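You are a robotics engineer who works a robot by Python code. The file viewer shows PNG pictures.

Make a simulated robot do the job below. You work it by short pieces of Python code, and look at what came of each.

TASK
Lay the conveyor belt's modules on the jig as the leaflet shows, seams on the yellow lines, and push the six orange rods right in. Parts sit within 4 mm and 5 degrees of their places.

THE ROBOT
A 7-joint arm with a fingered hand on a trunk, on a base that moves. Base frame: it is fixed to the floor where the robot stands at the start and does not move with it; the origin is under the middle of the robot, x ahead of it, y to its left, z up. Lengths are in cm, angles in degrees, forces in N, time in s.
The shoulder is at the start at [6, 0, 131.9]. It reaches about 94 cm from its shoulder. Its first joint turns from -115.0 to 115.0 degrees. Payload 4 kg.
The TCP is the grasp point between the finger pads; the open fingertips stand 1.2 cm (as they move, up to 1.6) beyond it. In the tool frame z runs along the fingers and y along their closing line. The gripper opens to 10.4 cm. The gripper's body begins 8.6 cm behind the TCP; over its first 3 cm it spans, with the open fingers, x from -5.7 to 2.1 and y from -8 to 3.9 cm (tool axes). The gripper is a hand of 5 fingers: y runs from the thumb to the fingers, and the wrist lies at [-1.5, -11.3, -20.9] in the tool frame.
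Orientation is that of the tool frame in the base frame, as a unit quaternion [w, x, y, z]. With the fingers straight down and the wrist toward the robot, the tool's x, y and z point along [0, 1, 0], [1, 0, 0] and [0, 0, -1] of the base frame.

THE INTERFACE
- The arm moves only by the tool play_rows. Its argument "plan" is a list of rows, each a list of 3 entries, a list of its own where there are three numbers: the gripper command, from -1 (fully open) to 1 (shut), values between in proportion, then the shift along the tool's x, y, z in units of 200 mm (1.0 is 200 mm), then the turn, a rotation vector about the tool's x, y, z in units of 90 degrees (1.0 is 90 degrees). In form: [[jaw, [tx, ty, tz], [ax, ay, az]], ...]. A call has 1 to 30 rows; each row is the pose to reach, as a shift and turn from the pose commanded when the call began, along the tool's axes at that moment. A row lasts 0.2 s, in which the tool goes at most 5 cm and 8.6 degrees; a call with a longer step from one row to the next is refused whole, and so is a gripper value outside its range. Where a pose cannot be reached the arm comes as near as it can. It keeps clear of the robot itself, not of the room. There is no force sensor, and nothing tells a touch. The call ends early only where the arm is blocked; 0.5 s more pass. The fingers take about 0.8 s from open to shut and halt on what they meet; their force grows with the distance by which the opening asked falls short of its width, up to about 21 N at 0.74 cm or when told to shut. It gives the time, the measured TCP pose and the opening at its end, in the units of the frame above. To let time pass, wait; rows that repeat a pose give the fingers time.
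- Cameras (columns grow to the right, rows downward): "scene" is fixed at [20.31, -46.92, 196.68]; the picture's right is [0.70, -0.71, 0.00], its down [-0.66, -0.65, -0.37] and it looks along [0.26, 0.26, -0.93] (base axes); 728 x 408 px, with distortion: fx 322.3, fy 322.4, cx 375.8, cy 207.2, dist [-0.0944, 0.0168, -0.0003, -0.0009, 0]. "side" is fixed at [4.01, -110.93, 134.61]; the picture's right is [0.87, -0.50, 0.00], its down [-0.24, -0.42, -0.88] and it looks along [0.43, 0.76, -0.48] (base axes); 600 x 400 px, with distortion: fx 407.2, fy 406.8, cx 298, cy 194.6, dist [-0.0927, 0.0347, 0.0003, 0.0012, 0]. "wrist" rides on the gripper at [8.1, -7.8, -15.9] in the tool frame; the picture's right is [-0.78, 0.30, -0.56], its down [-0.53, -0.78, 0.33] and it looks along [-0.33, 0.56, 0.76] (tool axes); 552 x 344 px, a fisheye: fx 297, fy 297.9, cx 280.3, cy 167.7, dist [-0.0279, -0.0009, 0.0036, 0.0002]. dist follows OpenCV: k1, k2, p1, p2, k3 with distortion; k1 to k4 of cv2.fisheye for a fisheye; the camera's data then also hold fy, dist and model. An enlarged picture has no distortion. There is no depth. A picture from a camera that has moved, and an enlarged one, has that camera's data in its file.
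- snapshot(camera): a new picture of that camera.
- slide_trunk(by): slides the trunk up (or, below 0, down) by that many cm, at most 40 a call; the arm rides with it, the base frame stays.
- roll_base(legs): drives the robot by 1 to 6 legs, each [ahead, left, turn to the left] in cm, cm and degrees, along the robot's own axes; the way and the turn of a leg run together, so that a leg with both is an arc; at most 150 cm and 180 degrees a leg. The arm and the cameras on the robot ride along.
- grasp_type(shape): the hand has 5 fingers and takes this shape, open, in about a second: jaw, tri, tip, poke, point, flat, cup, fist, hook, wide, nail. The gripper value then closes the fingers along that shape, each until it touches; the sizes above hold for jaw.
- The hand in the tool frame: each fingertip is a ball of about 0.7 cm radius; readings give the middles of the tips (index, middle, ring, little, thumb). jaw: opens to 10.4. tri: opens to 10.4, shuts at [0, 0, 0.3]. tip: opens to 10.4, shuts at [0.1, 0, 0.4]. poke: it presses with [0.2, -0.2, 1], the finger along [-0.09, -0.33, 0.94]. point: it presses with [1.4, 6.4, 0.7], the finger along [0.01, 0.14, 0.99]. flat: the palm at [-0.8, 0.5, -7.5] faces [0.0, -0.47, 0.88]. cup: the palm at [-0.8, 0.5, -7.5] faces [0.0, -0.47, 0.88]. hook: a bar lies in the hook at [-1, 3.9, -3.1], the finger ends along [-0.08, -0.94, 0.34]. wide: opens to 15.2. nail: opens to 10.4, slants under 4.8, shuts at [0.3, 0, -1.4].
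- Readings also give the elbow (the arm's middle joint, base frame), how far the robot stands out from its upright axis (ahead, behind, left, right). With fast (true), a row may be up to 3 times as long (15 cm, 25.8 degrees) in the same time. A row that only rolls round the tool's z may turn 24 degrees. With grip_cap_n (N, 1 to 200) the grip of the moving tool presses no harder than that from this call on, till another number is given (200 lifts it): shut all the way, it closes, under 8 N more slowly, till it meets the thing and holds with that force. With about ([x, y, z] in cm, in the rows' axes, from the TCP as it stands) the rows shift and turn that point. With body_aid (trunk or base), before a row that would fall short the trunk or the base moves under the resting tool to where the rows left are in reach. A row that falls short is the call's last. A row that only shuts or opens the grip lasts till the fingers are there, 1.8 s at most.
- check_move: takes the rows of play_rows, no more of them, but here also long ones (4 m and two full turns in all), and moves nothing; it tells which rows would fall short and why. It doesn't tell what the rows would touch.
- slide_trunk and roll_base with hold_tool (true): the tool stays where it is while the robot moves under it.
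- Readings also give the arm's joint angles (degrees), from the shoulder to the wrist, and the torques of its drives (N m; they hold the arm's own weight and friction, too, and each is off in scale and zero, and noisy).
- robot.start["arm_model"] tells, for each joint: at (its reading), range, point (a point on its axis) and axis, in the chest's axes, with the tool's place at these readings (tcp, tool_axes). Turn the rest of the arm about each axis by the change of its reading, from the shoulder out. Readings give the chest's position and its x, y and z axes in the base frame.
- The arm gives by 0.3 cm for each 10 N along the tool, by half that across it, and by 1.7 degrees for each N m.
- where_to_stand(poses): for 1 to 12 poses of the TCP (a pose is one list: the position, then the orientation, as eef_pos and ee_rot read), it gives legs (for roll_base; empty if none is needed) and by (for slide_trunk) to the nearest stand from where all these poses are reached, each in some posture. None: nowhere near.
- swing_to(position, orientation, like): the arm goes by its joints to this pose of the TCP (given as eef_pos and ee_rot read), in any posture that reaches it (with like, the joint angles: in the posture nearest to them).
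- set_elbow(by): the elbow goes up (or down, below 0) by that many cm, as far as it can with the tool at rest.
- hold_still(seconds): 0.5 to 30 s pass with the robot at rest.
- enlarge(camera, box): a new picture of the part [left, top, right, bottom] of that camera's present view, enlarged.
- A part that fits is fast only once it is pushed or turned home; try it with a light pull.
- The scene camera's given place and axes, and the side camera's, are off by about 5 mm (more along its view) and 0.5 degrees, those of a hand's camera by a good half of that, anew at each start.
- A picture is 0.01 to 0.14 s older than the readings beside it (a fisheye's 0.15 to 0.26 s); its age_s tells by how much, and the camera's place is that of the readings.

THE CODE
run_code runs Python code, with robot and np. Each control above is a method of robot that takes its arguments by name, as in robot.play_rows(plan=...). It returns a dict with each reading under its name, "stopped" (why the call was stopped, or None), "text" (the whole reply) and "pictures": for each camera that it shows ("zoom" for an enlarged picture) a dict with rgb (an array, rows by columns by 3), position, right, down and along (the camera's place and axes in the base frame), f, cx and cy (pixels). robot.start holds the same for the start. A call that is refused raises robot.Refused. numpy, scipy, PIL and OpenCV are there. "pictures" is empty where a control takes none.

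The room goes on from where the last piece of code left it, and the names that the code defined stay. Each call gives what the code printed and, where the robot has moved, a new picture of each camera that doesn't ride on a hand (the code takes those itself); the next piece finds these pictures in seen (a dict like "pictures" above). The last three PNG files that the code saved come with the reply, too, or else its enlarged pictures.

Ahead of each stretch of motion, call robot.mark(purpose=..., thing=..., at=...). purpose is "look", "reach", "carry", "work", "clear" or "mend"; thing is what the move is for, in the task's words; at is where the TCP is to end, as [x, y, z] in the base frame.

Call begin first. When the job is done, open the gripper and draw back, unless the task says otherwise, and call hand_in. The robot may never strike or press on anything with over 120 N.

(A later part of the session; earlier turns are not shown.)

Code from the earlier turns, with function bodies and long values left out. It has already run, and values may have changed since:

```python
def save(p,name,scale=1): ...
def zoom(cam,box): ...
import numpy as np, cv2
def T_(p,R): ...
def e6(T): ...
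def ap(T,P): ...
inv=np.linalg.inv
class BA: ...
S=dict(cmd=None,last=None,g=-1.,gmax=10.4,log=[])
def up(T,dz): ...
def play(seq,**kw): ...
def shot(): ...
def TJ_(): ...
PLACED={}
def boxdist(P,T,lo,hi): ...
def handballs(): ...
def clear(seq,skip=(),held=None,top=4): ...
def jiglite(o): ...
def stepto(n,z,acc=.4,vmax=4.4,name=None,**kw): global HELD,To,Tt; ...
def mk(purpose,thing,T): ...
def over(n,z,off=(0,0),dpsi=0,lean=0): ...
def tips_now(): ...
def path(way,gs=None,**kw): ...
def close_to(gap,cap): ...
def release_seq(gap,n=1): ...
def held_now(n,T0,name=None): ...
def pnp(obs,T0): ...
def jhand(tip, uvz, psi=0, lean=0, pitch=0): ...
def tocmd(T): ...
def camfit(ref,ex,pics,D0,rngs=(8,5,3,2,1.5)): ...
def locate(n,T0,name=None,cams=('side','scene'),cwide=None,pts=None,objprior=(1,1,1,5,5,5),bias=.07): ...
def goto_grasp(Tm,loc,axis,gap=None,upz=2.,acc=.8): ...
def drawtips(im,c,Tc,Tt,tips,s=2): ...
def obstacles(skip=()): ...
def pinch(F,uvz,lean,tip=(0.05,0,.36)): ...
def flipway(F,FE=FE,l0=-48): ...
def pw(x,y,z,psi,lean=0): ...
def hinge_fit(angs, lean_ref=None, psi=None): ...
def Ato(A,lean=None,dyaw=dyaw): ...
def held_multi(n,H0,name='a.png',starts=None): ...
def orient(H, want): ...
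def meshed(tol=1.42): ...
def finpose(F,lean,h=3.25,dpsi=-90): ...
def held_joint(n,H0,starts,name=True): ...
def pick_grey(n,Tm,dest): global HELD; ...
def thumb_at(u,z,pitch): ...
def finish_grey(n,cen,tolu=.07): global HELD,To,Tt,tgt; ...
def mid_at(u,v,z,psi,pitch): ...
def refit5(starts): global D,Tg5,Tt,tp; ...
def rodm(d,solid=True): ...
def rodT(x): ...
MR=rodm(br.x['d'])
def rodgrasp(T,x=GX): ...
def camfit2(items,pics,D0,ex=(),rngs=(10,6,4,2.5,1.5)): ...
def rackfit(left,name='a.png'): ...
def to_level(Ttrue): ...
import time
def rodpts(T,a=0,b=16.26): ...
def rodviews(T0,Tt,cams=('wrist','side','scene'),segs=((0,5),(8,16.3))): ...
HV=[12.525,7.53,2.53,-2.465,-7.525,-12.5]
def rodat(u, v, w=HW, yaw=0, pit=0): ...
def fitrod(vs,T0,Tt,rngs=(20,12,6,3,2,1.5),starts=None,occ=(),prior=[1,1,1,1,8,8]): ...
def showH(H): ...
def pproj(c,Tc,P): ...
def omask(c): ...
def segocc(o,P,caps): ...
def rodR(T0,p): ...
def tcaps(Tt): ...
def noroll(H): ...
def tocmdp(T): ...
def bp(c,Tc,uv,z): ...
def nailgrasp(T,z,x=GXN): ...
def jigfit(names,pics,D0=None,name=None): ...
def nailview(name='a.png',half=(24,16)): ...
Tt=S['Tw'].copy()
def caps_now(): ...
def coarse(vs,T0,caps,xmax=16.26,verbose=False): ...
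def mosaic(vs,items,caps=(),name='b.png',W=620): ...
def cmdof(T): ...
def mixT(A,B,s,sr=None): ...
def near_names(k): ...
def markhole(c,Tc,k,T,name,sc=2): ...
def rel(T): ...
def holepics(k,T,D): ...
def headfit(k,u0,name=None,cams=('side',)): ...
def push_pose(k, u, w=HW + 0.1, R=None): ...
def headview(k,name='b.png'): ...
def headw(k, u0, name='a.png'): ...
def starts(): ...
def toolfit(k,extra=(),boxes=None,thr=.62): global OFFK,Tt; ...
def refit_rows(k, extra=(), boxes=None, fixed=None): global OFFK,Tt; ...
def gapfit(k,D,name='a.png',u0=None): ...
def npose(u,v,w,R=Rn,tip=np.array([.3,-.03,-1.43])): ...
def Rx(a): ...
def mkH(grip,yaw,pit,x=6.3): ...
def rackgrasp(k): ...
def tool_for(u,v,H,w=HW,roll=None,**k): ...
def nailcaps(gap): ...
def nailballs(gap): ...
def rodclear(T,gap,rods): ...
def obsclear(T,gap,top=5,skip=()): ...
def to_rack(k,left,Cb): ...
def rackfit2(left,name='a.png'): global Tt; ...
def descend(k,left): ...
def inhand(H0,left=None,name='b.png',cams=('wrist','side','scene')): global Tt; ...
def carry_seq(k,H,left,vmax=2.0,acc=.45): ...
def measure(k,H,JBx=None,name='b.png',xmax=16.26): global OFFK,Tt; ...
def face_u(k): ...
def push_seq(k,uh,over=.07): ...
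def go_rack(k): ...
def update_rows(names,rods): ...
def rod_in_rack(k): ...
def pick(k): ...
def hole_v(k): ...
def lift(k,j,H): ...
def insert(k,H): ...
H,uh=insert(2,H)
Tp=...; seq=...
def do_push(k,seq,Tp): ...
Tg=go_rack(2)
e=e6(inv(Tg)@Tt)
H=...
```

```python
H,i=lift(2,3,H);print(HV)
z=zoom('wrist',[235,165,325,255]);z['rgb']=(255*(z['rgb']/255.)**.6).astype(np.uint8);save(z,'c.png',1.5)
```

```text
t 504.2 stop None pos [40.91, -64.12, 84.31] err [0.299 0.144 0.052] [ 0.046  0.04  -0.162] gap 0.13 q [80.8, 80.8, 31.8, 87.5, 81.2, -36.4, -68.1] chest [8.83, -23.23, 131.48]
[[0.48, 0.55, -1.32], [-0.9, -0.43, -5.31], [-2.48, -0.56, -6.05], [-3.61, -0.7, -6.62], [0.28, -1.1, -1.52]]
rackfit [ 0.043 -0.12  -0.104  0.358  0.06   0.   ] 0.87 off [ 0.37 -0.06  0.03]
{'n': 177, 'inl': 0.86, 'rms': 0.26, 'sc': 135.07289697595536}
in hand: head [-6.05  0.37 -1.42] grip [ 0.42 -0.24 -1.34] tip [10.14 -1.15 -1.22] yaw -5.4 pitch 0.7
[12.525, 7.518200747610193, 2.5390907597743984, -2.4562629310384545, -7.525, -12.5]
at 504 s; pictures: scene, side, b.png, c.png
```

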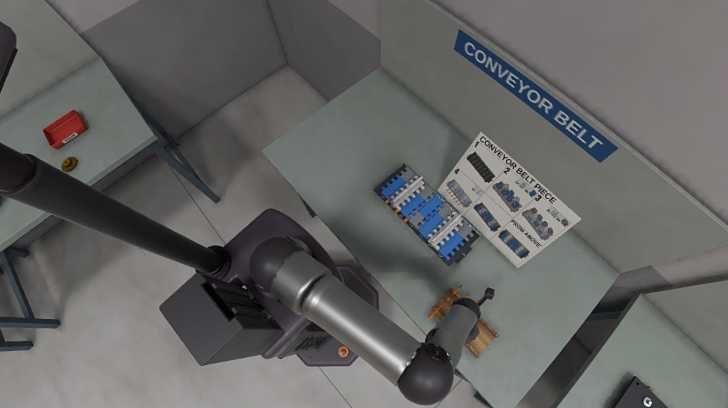

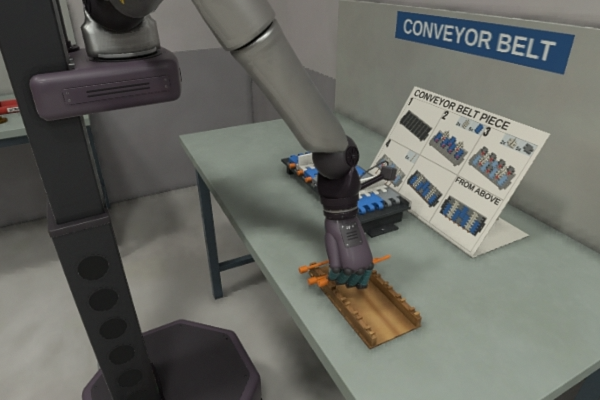

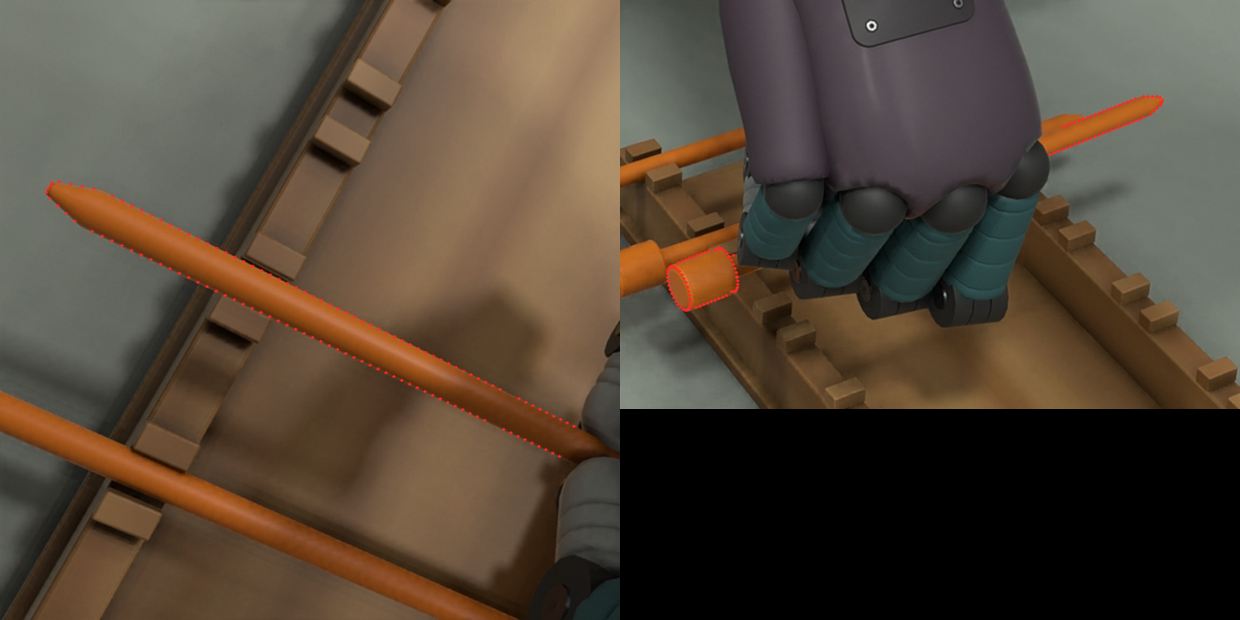

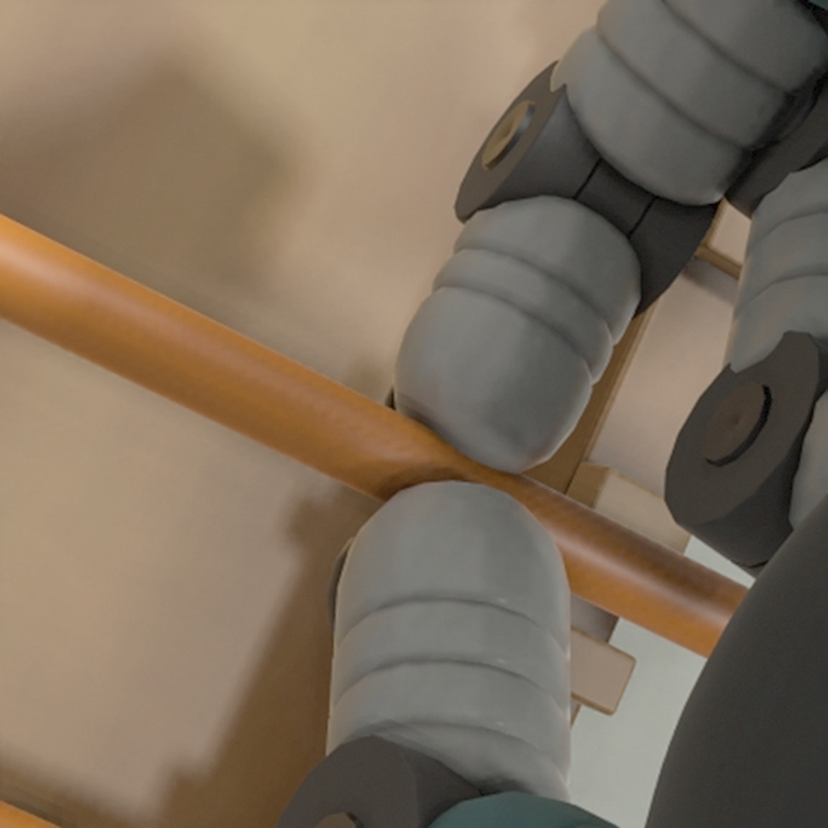

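```python
OFFJ=np.array([.2,-.11,.12])
seq=carry_seq(3,H,[0,1],vmax=1.3,acc=.28)
if len(seq)>30: seq=carry_seq(3,H,[0,1],vmax=1.4,acc=.3)
assert len(seq)<=30
r=play(seq);print(r['fingertips']);time.sleep(.3);H,D,P=measure(3,H);save(S['w'],'a.png',1.5)
```

```text
30 rods (1.33, 4) tip [[-9.6, -34.6, 1.4], [-9.6, -30.1, 1.3], [-9.7, -23.7, 1.2], [-9.8, -17.3, 1.1], [-9.8, -11.0, 1.0], [-9.2, -4.6, 0.9]]
t 510.9 stop None pos [43.28, -31.75, 84.12] err [0.115 0.03  0.196] [0.061 0.408 0.193] gap 0.13 q [57.3, 91.7, 41.5, 115.3, 60.1, -65.3, -11.1] chest [8.9, -23.34, 131.88]
[[0.48, 0.55, -1.32], [-0.9, -0.43, -5.31], [-2.48, -0.56, -6.05], [-3.61, -0.7, -6.62], [0.28, -1.1, -1.52]]
camfit [ 0.102 -0.174  0.005 -0.179  0.011 -0.008] 0.67 off [ 0.26 -0.06  0.2 ]
{'n': 200, 'inl': 0.94, 'rms': 0.24, 'sc': 171.68711460148364}
in hand: head [-6.04  0.45 -1.28] grip [ 0.43 -0.21 -1.24] tip [10.14 -1.2  -1.17] yaw -5.8 pitch 0.4
vs hole line: head [-25.08  -0.    -0.03] grip [-18.68   0.06  -0.03] tip [-8.82  0.16 -0.02]
at 511 s; pictures: scene, side, b.png, a.png
```

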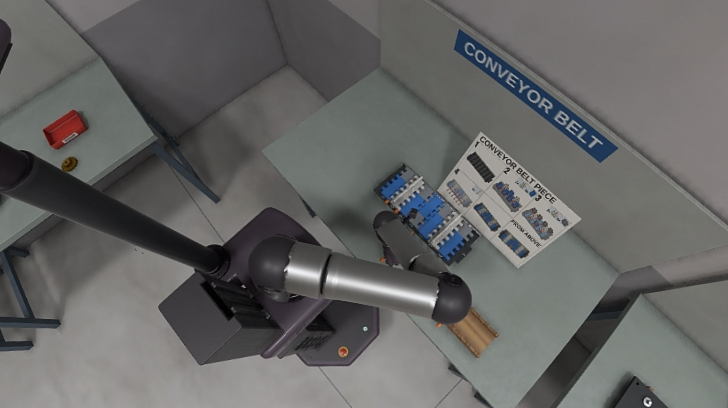

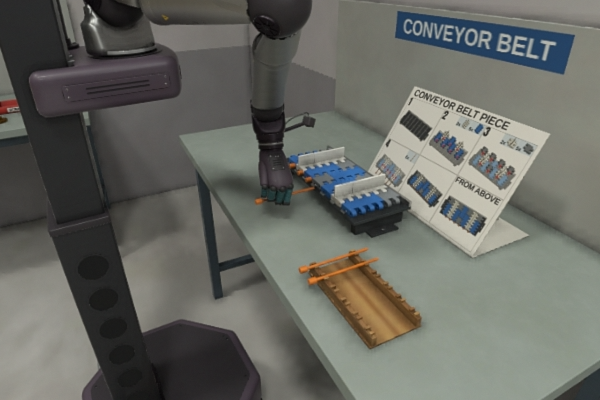

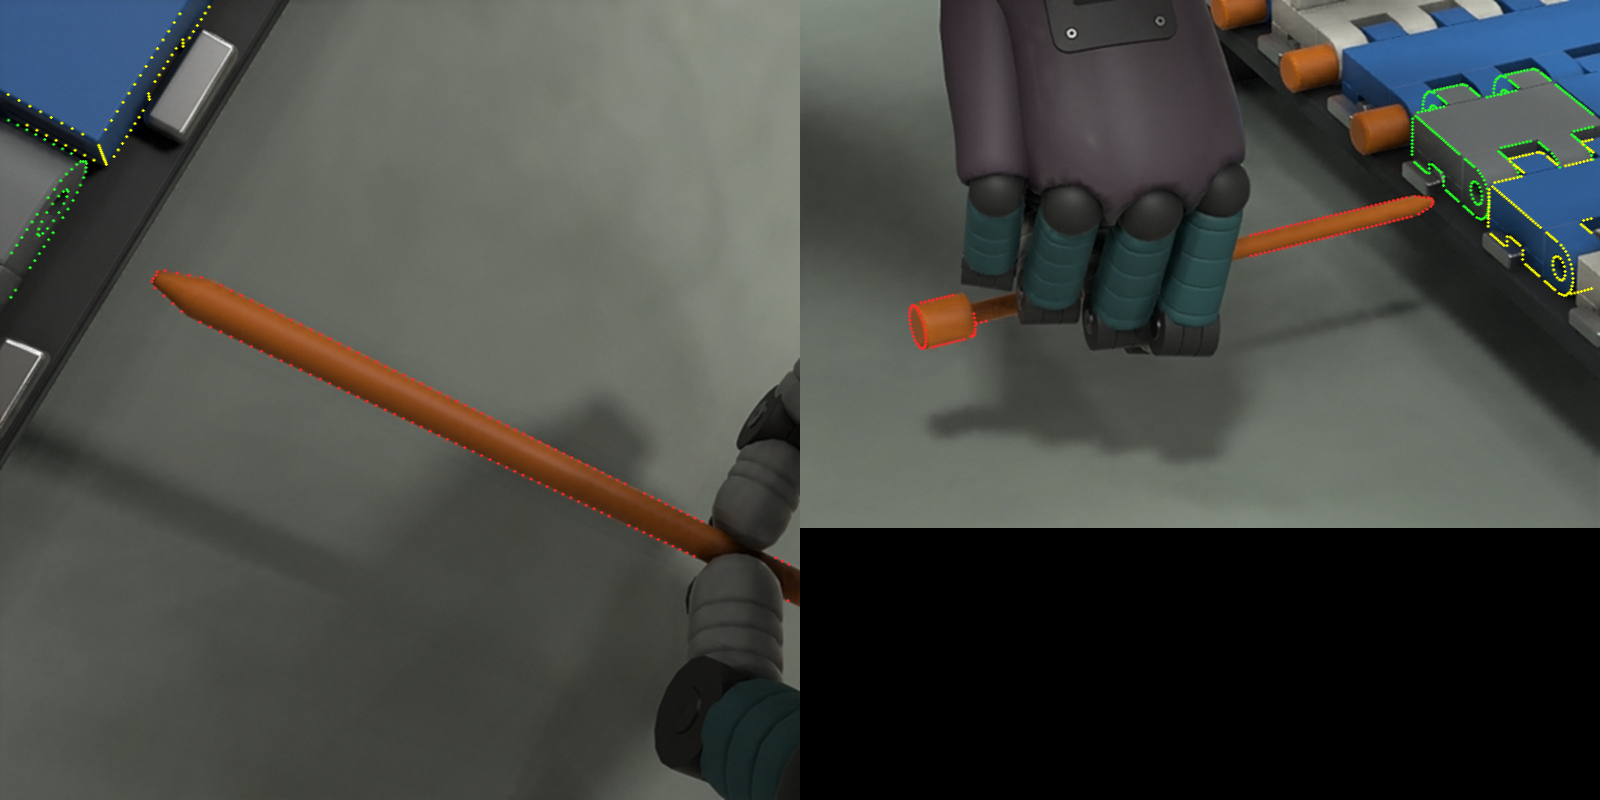

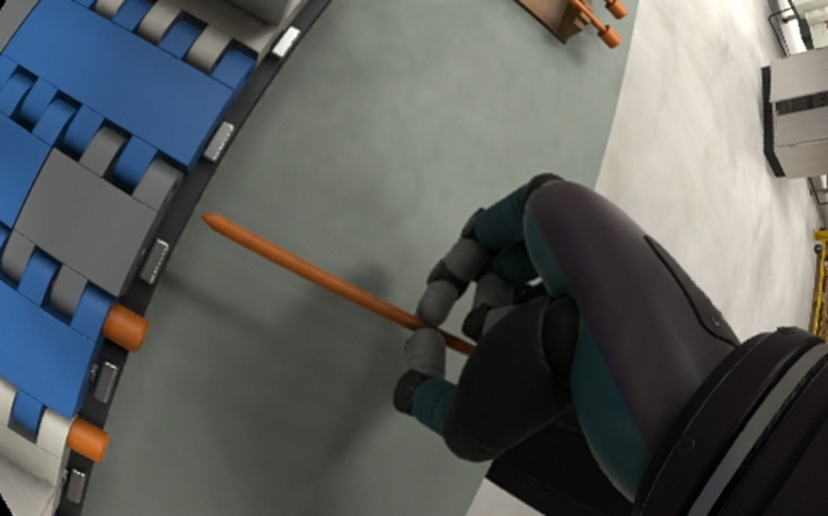

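```python
H,uh=insert(3,H)
if uh is not None: seq,Tp=push_seq(3,uh,over=-.08)
```

```text
t 512.3 stop None pos [44.31, -31.94, 84.02] err [ 0.192 -0.047  0.067] [-0.347  0.083  0.004] gap 0.13 q [56.7, 91.7, 42.1, 113.8, 61.3, -65.4, -11.3] chest [8.91, -23.34, 131.88]
camfit [-0.039 -0.233  0.123 -0.203  0.015  0.309] 0.66 off [ 0.23 -0.24  0.15]
{'n': 200, 'inl': 0.93, 'rms': 0.25, 'sc': 167.28183300025495}
in hand: head [-6.02  0.46 -1.27] grip [ 0.44 -0.2  -1.21] tip [10.15 -1.18 -1.13] yaw -5.8 pitch 0.5
vs hole line: head [-24.15  -0.15  -0.09] grip [-17.75  -0.17  -0.08] tip [-7.89 -0.2  -0.05]
NOT ALIGNED
at 512 s; pictures: scene, side, a.png, c.png
```

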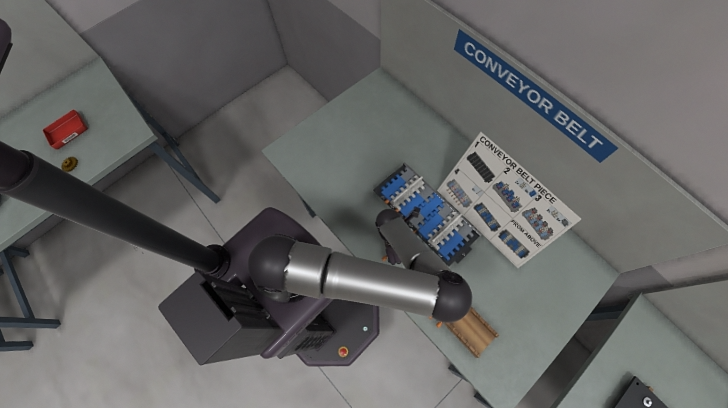

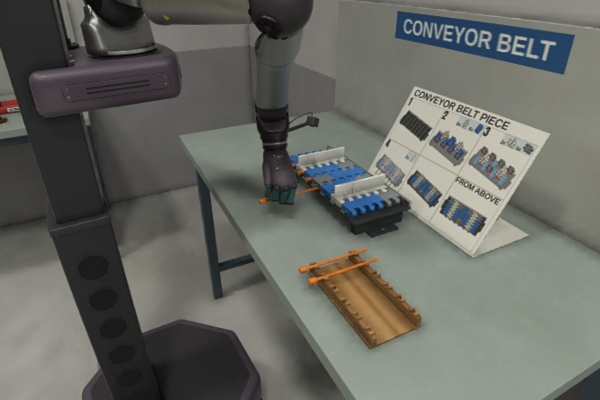

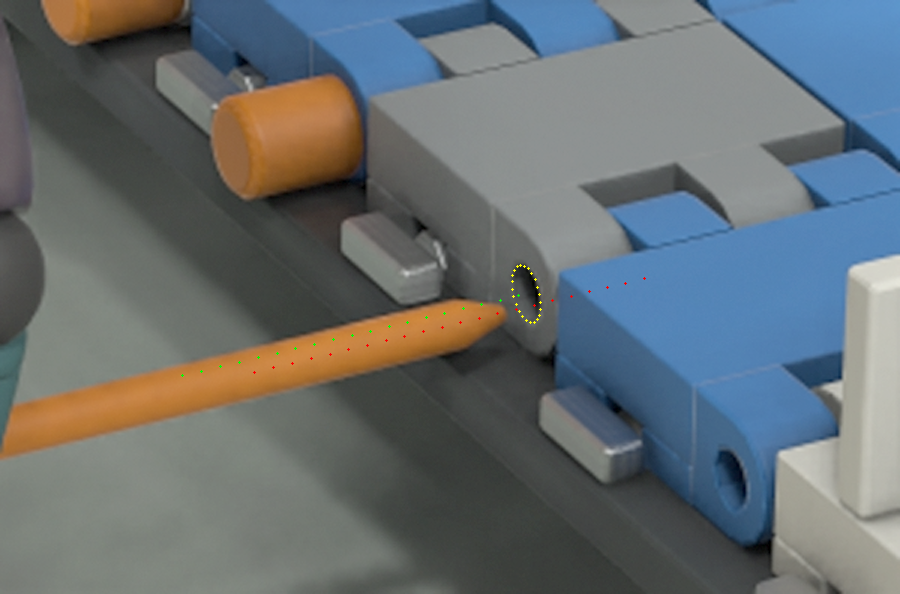

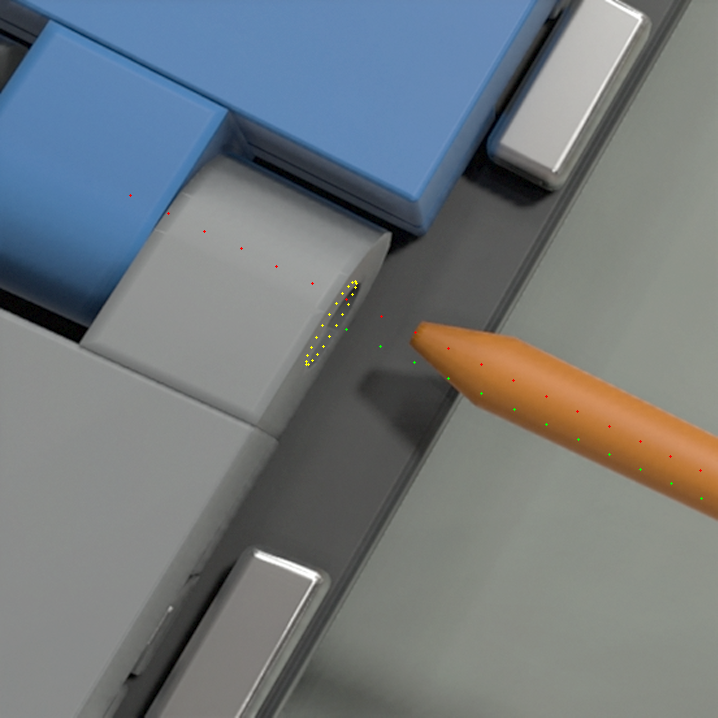

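```python
k=3
def stroke(k,H,dv=0,pre=None):
    seq=path([rel(tool_for(0.3,HV[k]+dv,H))],vmax=.8,acc=.15)
    if pre is not None:
        c0=S['cmd'].copy();C1=rel(tool_for(pre,HV[k]+dv,H));S['cmd']=C1;seq=[(S['g'],C1)]+path([seq[-1][1]],vmax=.8,acc=.12);S['cmd']=c0
    r=play(seq);print(r['fingertips']);time.sleep(.3)
    D=toolfit(k,[(MR,rodat(.3,HV[k]))]+[(MR,TJ_()@PLACED['R%d'%j]) for j in range(max(0,k-2),k)]);return headfit(k,-15.96,'b.png')
uh=stroke(3,H,-.03,pre=-7.86);save(S['w'],'a.png',1.5)
seq,Tp=push_seq(3,uh,over=-.08)
```

```text
t 516.1 stop None pos [52.48, -32.24, 84.11] err [ 0.183 -0.017  0.076] [-0.05   0.207  0.106] gap 0.13 q [51.6, 91.9, 48.2, 101.0, 71.3, -65.3, -23.1] chest [9.05, -23.21, 131.59]
[[0.48, 0.55, -1.32], [-0.9, -0.43, -5.31], [-2.48, -0.56, -6.05], [-3.61, -0.7, -6.62], [0.28, -1.1, -1.52]]
camfit [-0.154 -0.105  0.008 -0.21   0.175 -0.136] 0.75 off [ 0.08 -0.14  0.19] tcp [ -10.06    -2.131   -0.366 -159.76     1.79    -5.562]
head [-16.04  -2.46   0.88] {'n': 83, 'inl': 0.76, 'rms': 0.29, 'sc': 55.393753597340755}
tips at [-9.71 -2.55  1.01] face -7.42
22 rod clearance sliding back [(0.77, 0), (0.81, 0), (0.79, 0), (0.43, 0), (0.42, 0), (0.8, 0), (1.03, 0)] end [(0.68, 'deck'), (1.06, 'B5')] [(1.43, 0)]
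at 516 s; pictures: scene, side, b.png, a.png
```

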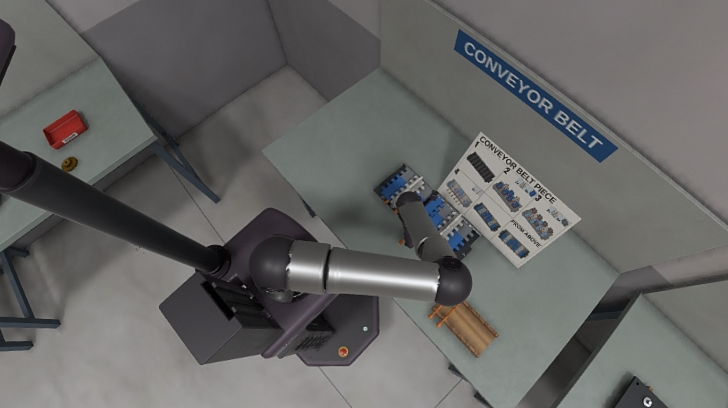

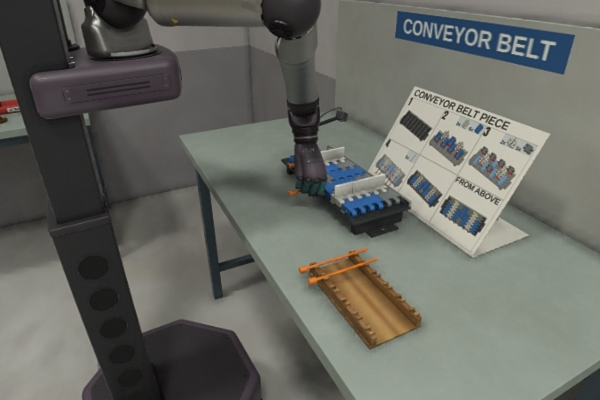

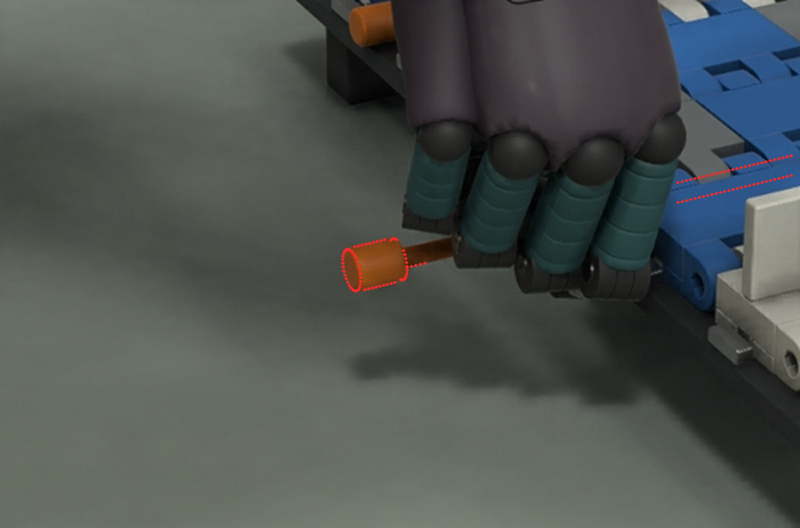

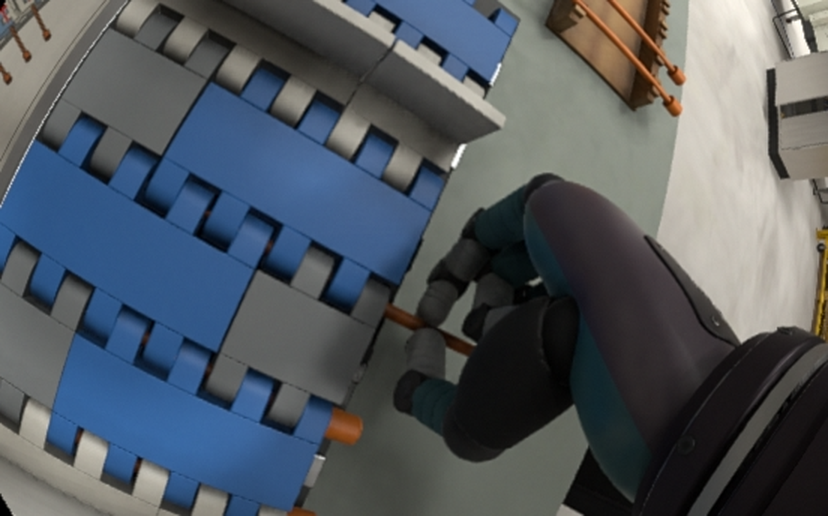

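```python
g=do_push(3,seq,Tp)
```

```text
t 522.9 stop None pos [52.37, -32.0, 83.92] err [0.034 0.147 0.075] [ 0.016  0.281 -0.128] gap 0.01 q [51.6, 92.0, 47.1, 102.1, 67.9, -64.1, -21.3] chest [9.0, -23.26, 131.8]
[[0.38, 0.3, -1.41], [-0.85, -0.27, -5.96], [-2.49, -0.41, -6.54], [-3.7, -0.47, -7.01], [0.27, -0.72, -1.56]] [-0.76, -18.41, 5.7, 0.38, 0.12, -0.44, -0.3]
camfit [-0.147 -0.113  0.017 -0.184  0.181  0.012] 0.68 off [ 0.14 -0.14  0.14] tcp [  -9.968   -2.045   -0.604 -159.945   -0.133   -3.967]
G3 [-4.95   0.025  0.     0.     0.    -0.521] {'n': 528, 'inl': 0.76, 'rms': 0.38, 'sc': 292.7605301121723} face [-7.42 -2.45  0.  ]
head [-8.85 -2.42  0.74] {'n': 99, 'inl': 0.66, 'rms': 0.24, 'sc': 57.922075672212046} gap -0.08
at 523 s; pictures: scene, side, a.png, c.png
```

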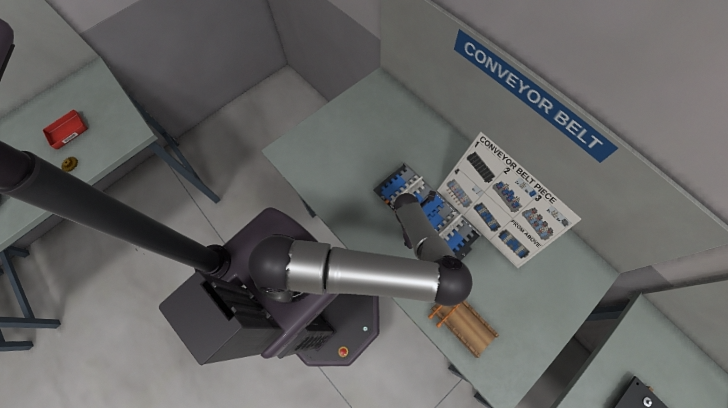

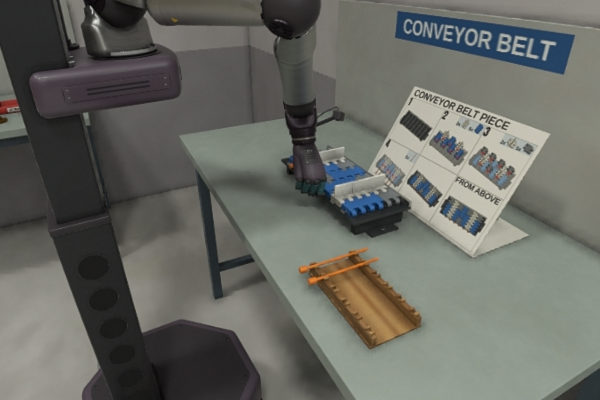

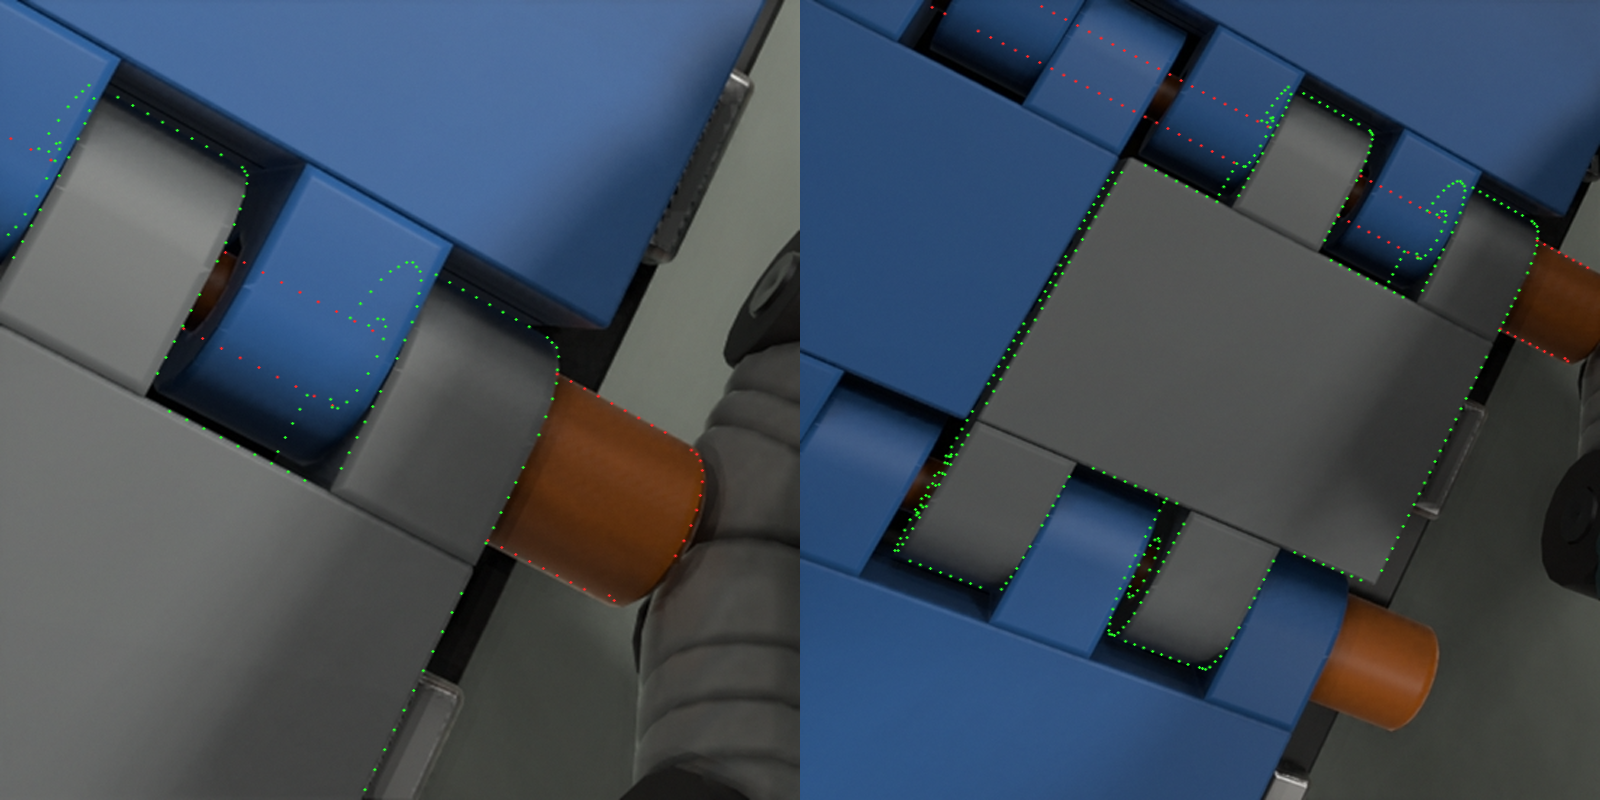

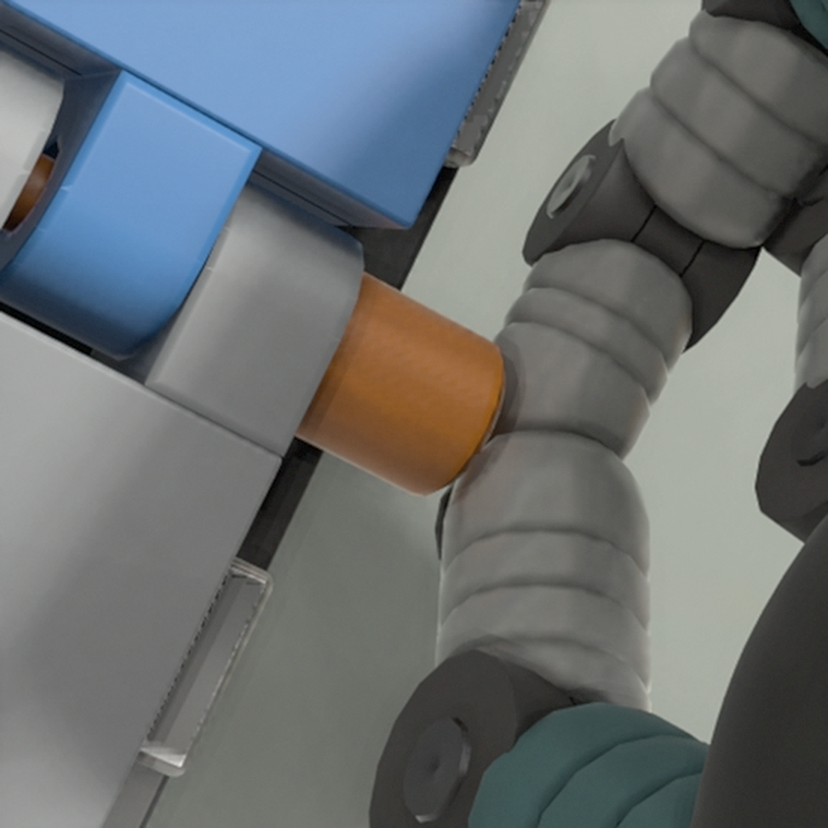

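```python
PLACED['R3']=T_([-8.9,-2.43,.73],np.eye(3))
def pick(k,extra=-.03):
    Tg=rackgrasp(k);seq=path([up(to_level(Tg),extra)],vmax=.9,acc=.3);r=play(seq);time.sleep(.3)
    inl=rackfit2(list(range(k+1)),None);H=rod_in_rack(k);g=ap(H,[6.3,0,0]);print('grip point',g.round(2))
    if -1.22<g[2]<-1.0 and abs(g[1]+.15)<.25:
        r=play([(1.0,S['cmd'].copy())],grip_cap_n=5);print(r['fingertips']);time.sleep(1.0)
        if k: rackfit2(list(range(k)),None)
        else: shot()
        H=rod_in_rack(k)
    else: print('NOT CLOSED')
    z=zoom('wrist',[235,165,325,255]);z['rgb']=(255*(z['rgb']/255.)**.6).astype(np.uint8);save(z,'c.png',1.5)
    return H
Tg=go_rack(1);update_rows(['G3','B3','B5','G4','WS2','WL1'],[2,3])
e=e6(inv(Tg)@Tt)
if abs(e[0])<.4 and abs(e[1]+.75)<.4 and abs(e[2]+2.17)<.12: H=pick(1)
```

```text
13 rods (1.02, 3) obs (3.54, 'table')
t 526.8 stop None pos [40.83, -60.56, 83.92] err [0.137 0.036 0.088] [ 0.058  0.245 -0.028] gap 1.97 q [80.6, 81.5, 32.9, 92.7, 73.9, -39.0, -59.4] chest [8.82, -23.4, 131.8]
[[0.23, 1.72, -1.46], [-0.86, -0.38, -4.78], [-2.51, -0.74, -5.65], [-3.71, -0.74, -6.24], [0.18, -1.87, -1.48]]
rackfit [ 0.067 -0.244  0.042 -0.004  0.1    0.021] 0.88 off [ 0.29 -0.22  0.16]
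in target frame [-0.031 -0.697 -2.209 -0.019 -0.392  0.119]
G3 [-4.91   0.023 -0.228] 207 0.82 was [-4.943  0.021 -0.537]
B3 [ 2.555  0.006 -0.413] 315 0.78 was [ 2.553  0.006 -0.431]
B5 [-2.564 -5.    -0.379] 352 0.72 was [-2.591 -5.022  0.032]
G4 [ 4.95  -4.991  0.565] 171 0.77 was [ 4.948 -4.99   0.566]
WS2 [ -5.028 -10.008  -0.13 ] 350 0.81 was [ -5.02 -10.     0.  ]
WL1 [  2.464 -10.025   0.458] 591 0.84 was [  2.464 -10.013   0.507]
R2 [-8.71  2.62  0.71] 78 0.79 gap -0.02
R3 [-8.86 -2.41  0.73] 78 0.74 gap -0.02
t 528.3 stop None pos [40.95, -60.58, 81.53] err [ 0.202 -0.081  0.043] [-0.164  0.331  0.214] gap 1.97 q [79.4, 84.7, 31.6, 90.0, 71.9, -38.2, -57.9] chest [8.84, -23.37, 131.8]
rackfit [-0.028 -0.098  0.201 -0.034 -0.048 -0.134] 0.88 off [ 0.33 -0.13  0.33]
{'n': 191, 'inl': 0.86, 'rms': 0.3, 'sc': 139.44265677783272} [ 0.003  0.005 -0.004 -0.     0.013 -0.03 ]
in hand: head [-5.96  0.28 -1.24] grip [ 0.53 -0.08 -1.09] tip [10.27 -0.62 -0.87] yaw -3.2 pitch 1.3
grip point [ 0.33 -0.07 -1.1 ]
t 530.0 stop None pos [40.96, -60.68, 81.57] err [ 0.212 -0.181  0.083] [-0.043  0.457  0.123] gap 0.18 q [79.4, 84.7, 31.6, 89.9, 72.0, -38.1, -58.2] chest [8.84, -23.41, 131.8]
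[[0.48, 0.6, -1.43], [-0.94, -0.36, -5.2], [-2.47, -0.73, -6.03], [-3.58, -0.8, -6.61], [0.29, -1.09, -1.63]]
rackfit [ 0.169 -0.168 -0.147 -0.001 -0.011  0.009] 0.94 off [ 0.35 -0.19 -0.03]
{'n': 180, 'inl': 0.86, 'rms': 0.28, 'sc': 134.20772585302842} [ 0.043  0.028 -0.061  0.    -0.676 -0.072]
in hand: head [-5.95  0.1  -1.48] grip [ 0.54 -0.28 -1.43] tip [10.29 -0.85 -1.35] yaw -3.4 pitch 0.4
at 530 s; pictures: scene, side, a.png, c.png
```

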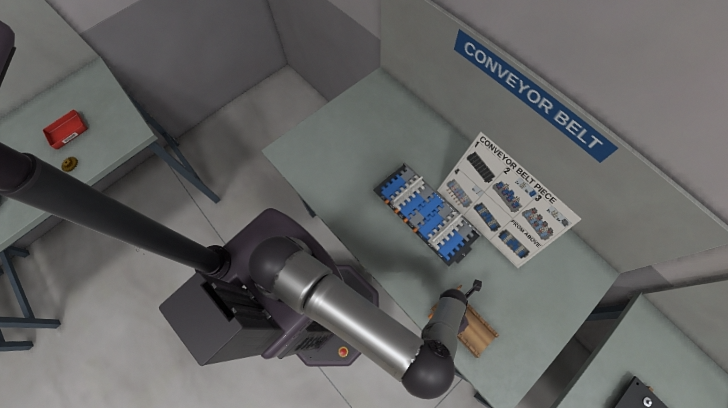

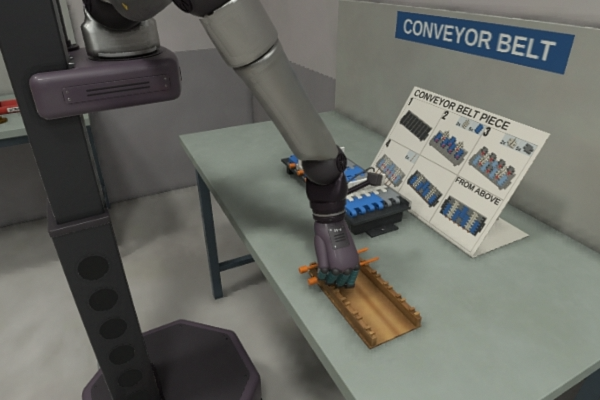

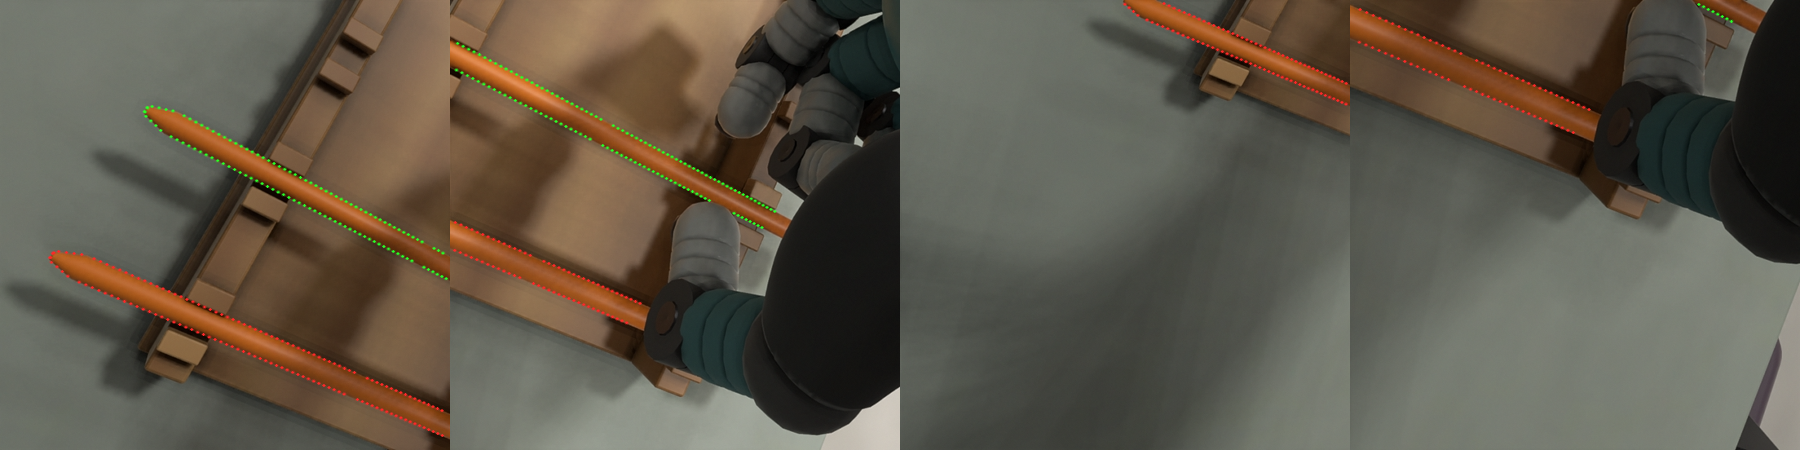

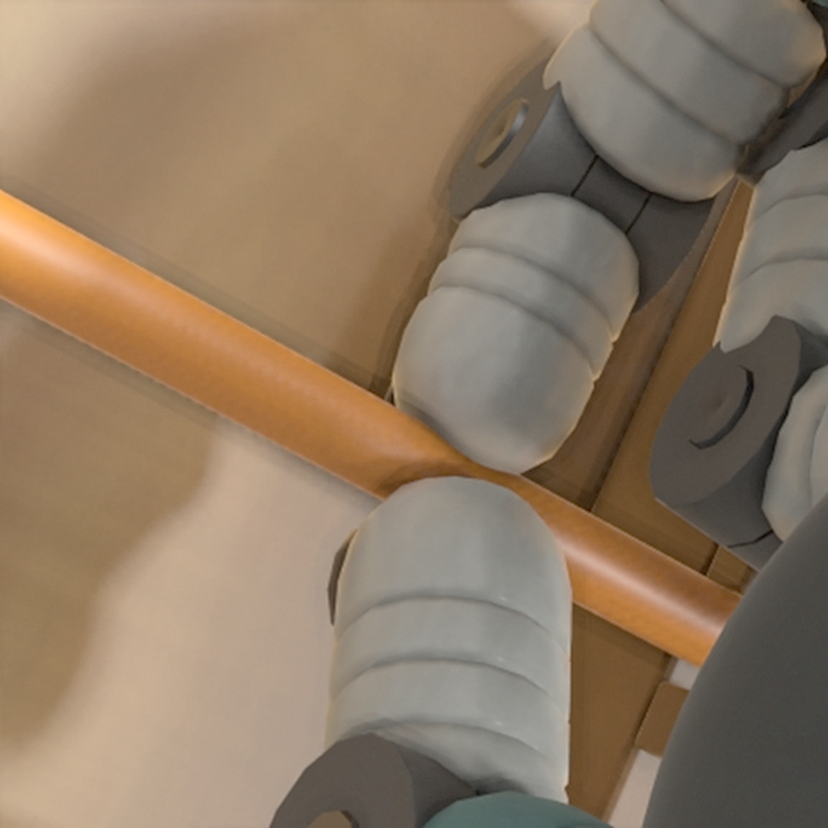

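```python
OFFR=np.array([.35,-.1,.03])
H,i=lift(1,4,mkH([.34,-.25,-1.25],-4,2));print(HV)
z=zoom('wrist',[235,165,325,255]);z['rgb']=(255*(z['rgb']/255.)**.6).astype(np.uint8);save(z,'c.png',1.5)
g=ap(H,[6.3,0,0]);ok=i['inl']>.6 and -1.42<g[2]<-.8
if ok:
    seq=carry_seq(4,H,[0],vmax=1.3,acc=.28);assert len(seq)<=30
    r=play(seq);print(r['fingertips']);time.sleep(.3);H,D,P=measure(4,H);save(S['w'],'a.png',1.5)
```

```text
t 531.7 stop None pos [40.81, -60.59, 84.33] err [ 0.062 -0.091  0.093] [-0.161  0.371 -0.011] gap 0.05 q [80.7, 80.8, 33.2, 93.3, 74.3, -39.2, -59.5] chest [8.81, -23.37, 131.5]
[[0.43, 0.6, -1.33], [-0.85, -0.38, -5.37], [-2.52, -0.66, -6.12], [-3.6, -0.68, -6.72], [0.37, -1.16, -1.41]]
{'n': 183, 'inl': 0.83, 'rms': 0.28, 'sc': 131.23676794816313}
in hand: head [-5.99  0.28 -1.21] grip [ 0.49 -0.23 -1.21] tip [10.22 -0.99 -1.21] yaw -4.5 pitch 0.0
[12.525, 7.518200747610193, 2.5390907597743984, -2.4562629310384545, -7.467206611562505, -12.5]
23 rods (1.37, 4) tip [[-9.6, -31.0, 1.3], [-9.7, -26.4, 1.2], [-9.8, -19.9, 1.1], [-9.7, -13.5, 1.0], [-9.0, -8.0, 0.8]]
t 537.4 stop None pos [42.87, -36.79, 84.23] err [0.085 0.026 0.177] [0.182 0.257 0.099] gap 0.05 q [64.3, 88.5, 40.3, 114.4, 60.1, -61.6, -19.8] chest [8.83, -23.24, 131.54]
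[[0.43, 0.6, -1.33], [-0.85, -0.38, -5.37], [-2.52, -0.66, -6.12], [-3.6, -0.68, -6.72], [0.37, -1.16, -1.41]]
camfit [-0.025  0.014  0.03  -0.019 -0.089 -0.05 ] 0.79 off [ 0.28 -0.08  0.15]
{'n': 197, 'inl': 0.95, 'rms': 0.27, 'sc': 166.46062802593013}
in hand: head [-5.94  0.3  -1.2 ] grip [ 0.54 -0.22 -1.18] tip [10.27 -1.   -1.15] yaw -4.6 pitch 0.2
vs hole line: head [-25.03  -0.01   0.04] grip [-18.63   0.03  -0.01] tip [-8.77  0.08 -0.08]
at 537 s; pictures: scene, side, c.png, b.png, a.png
```

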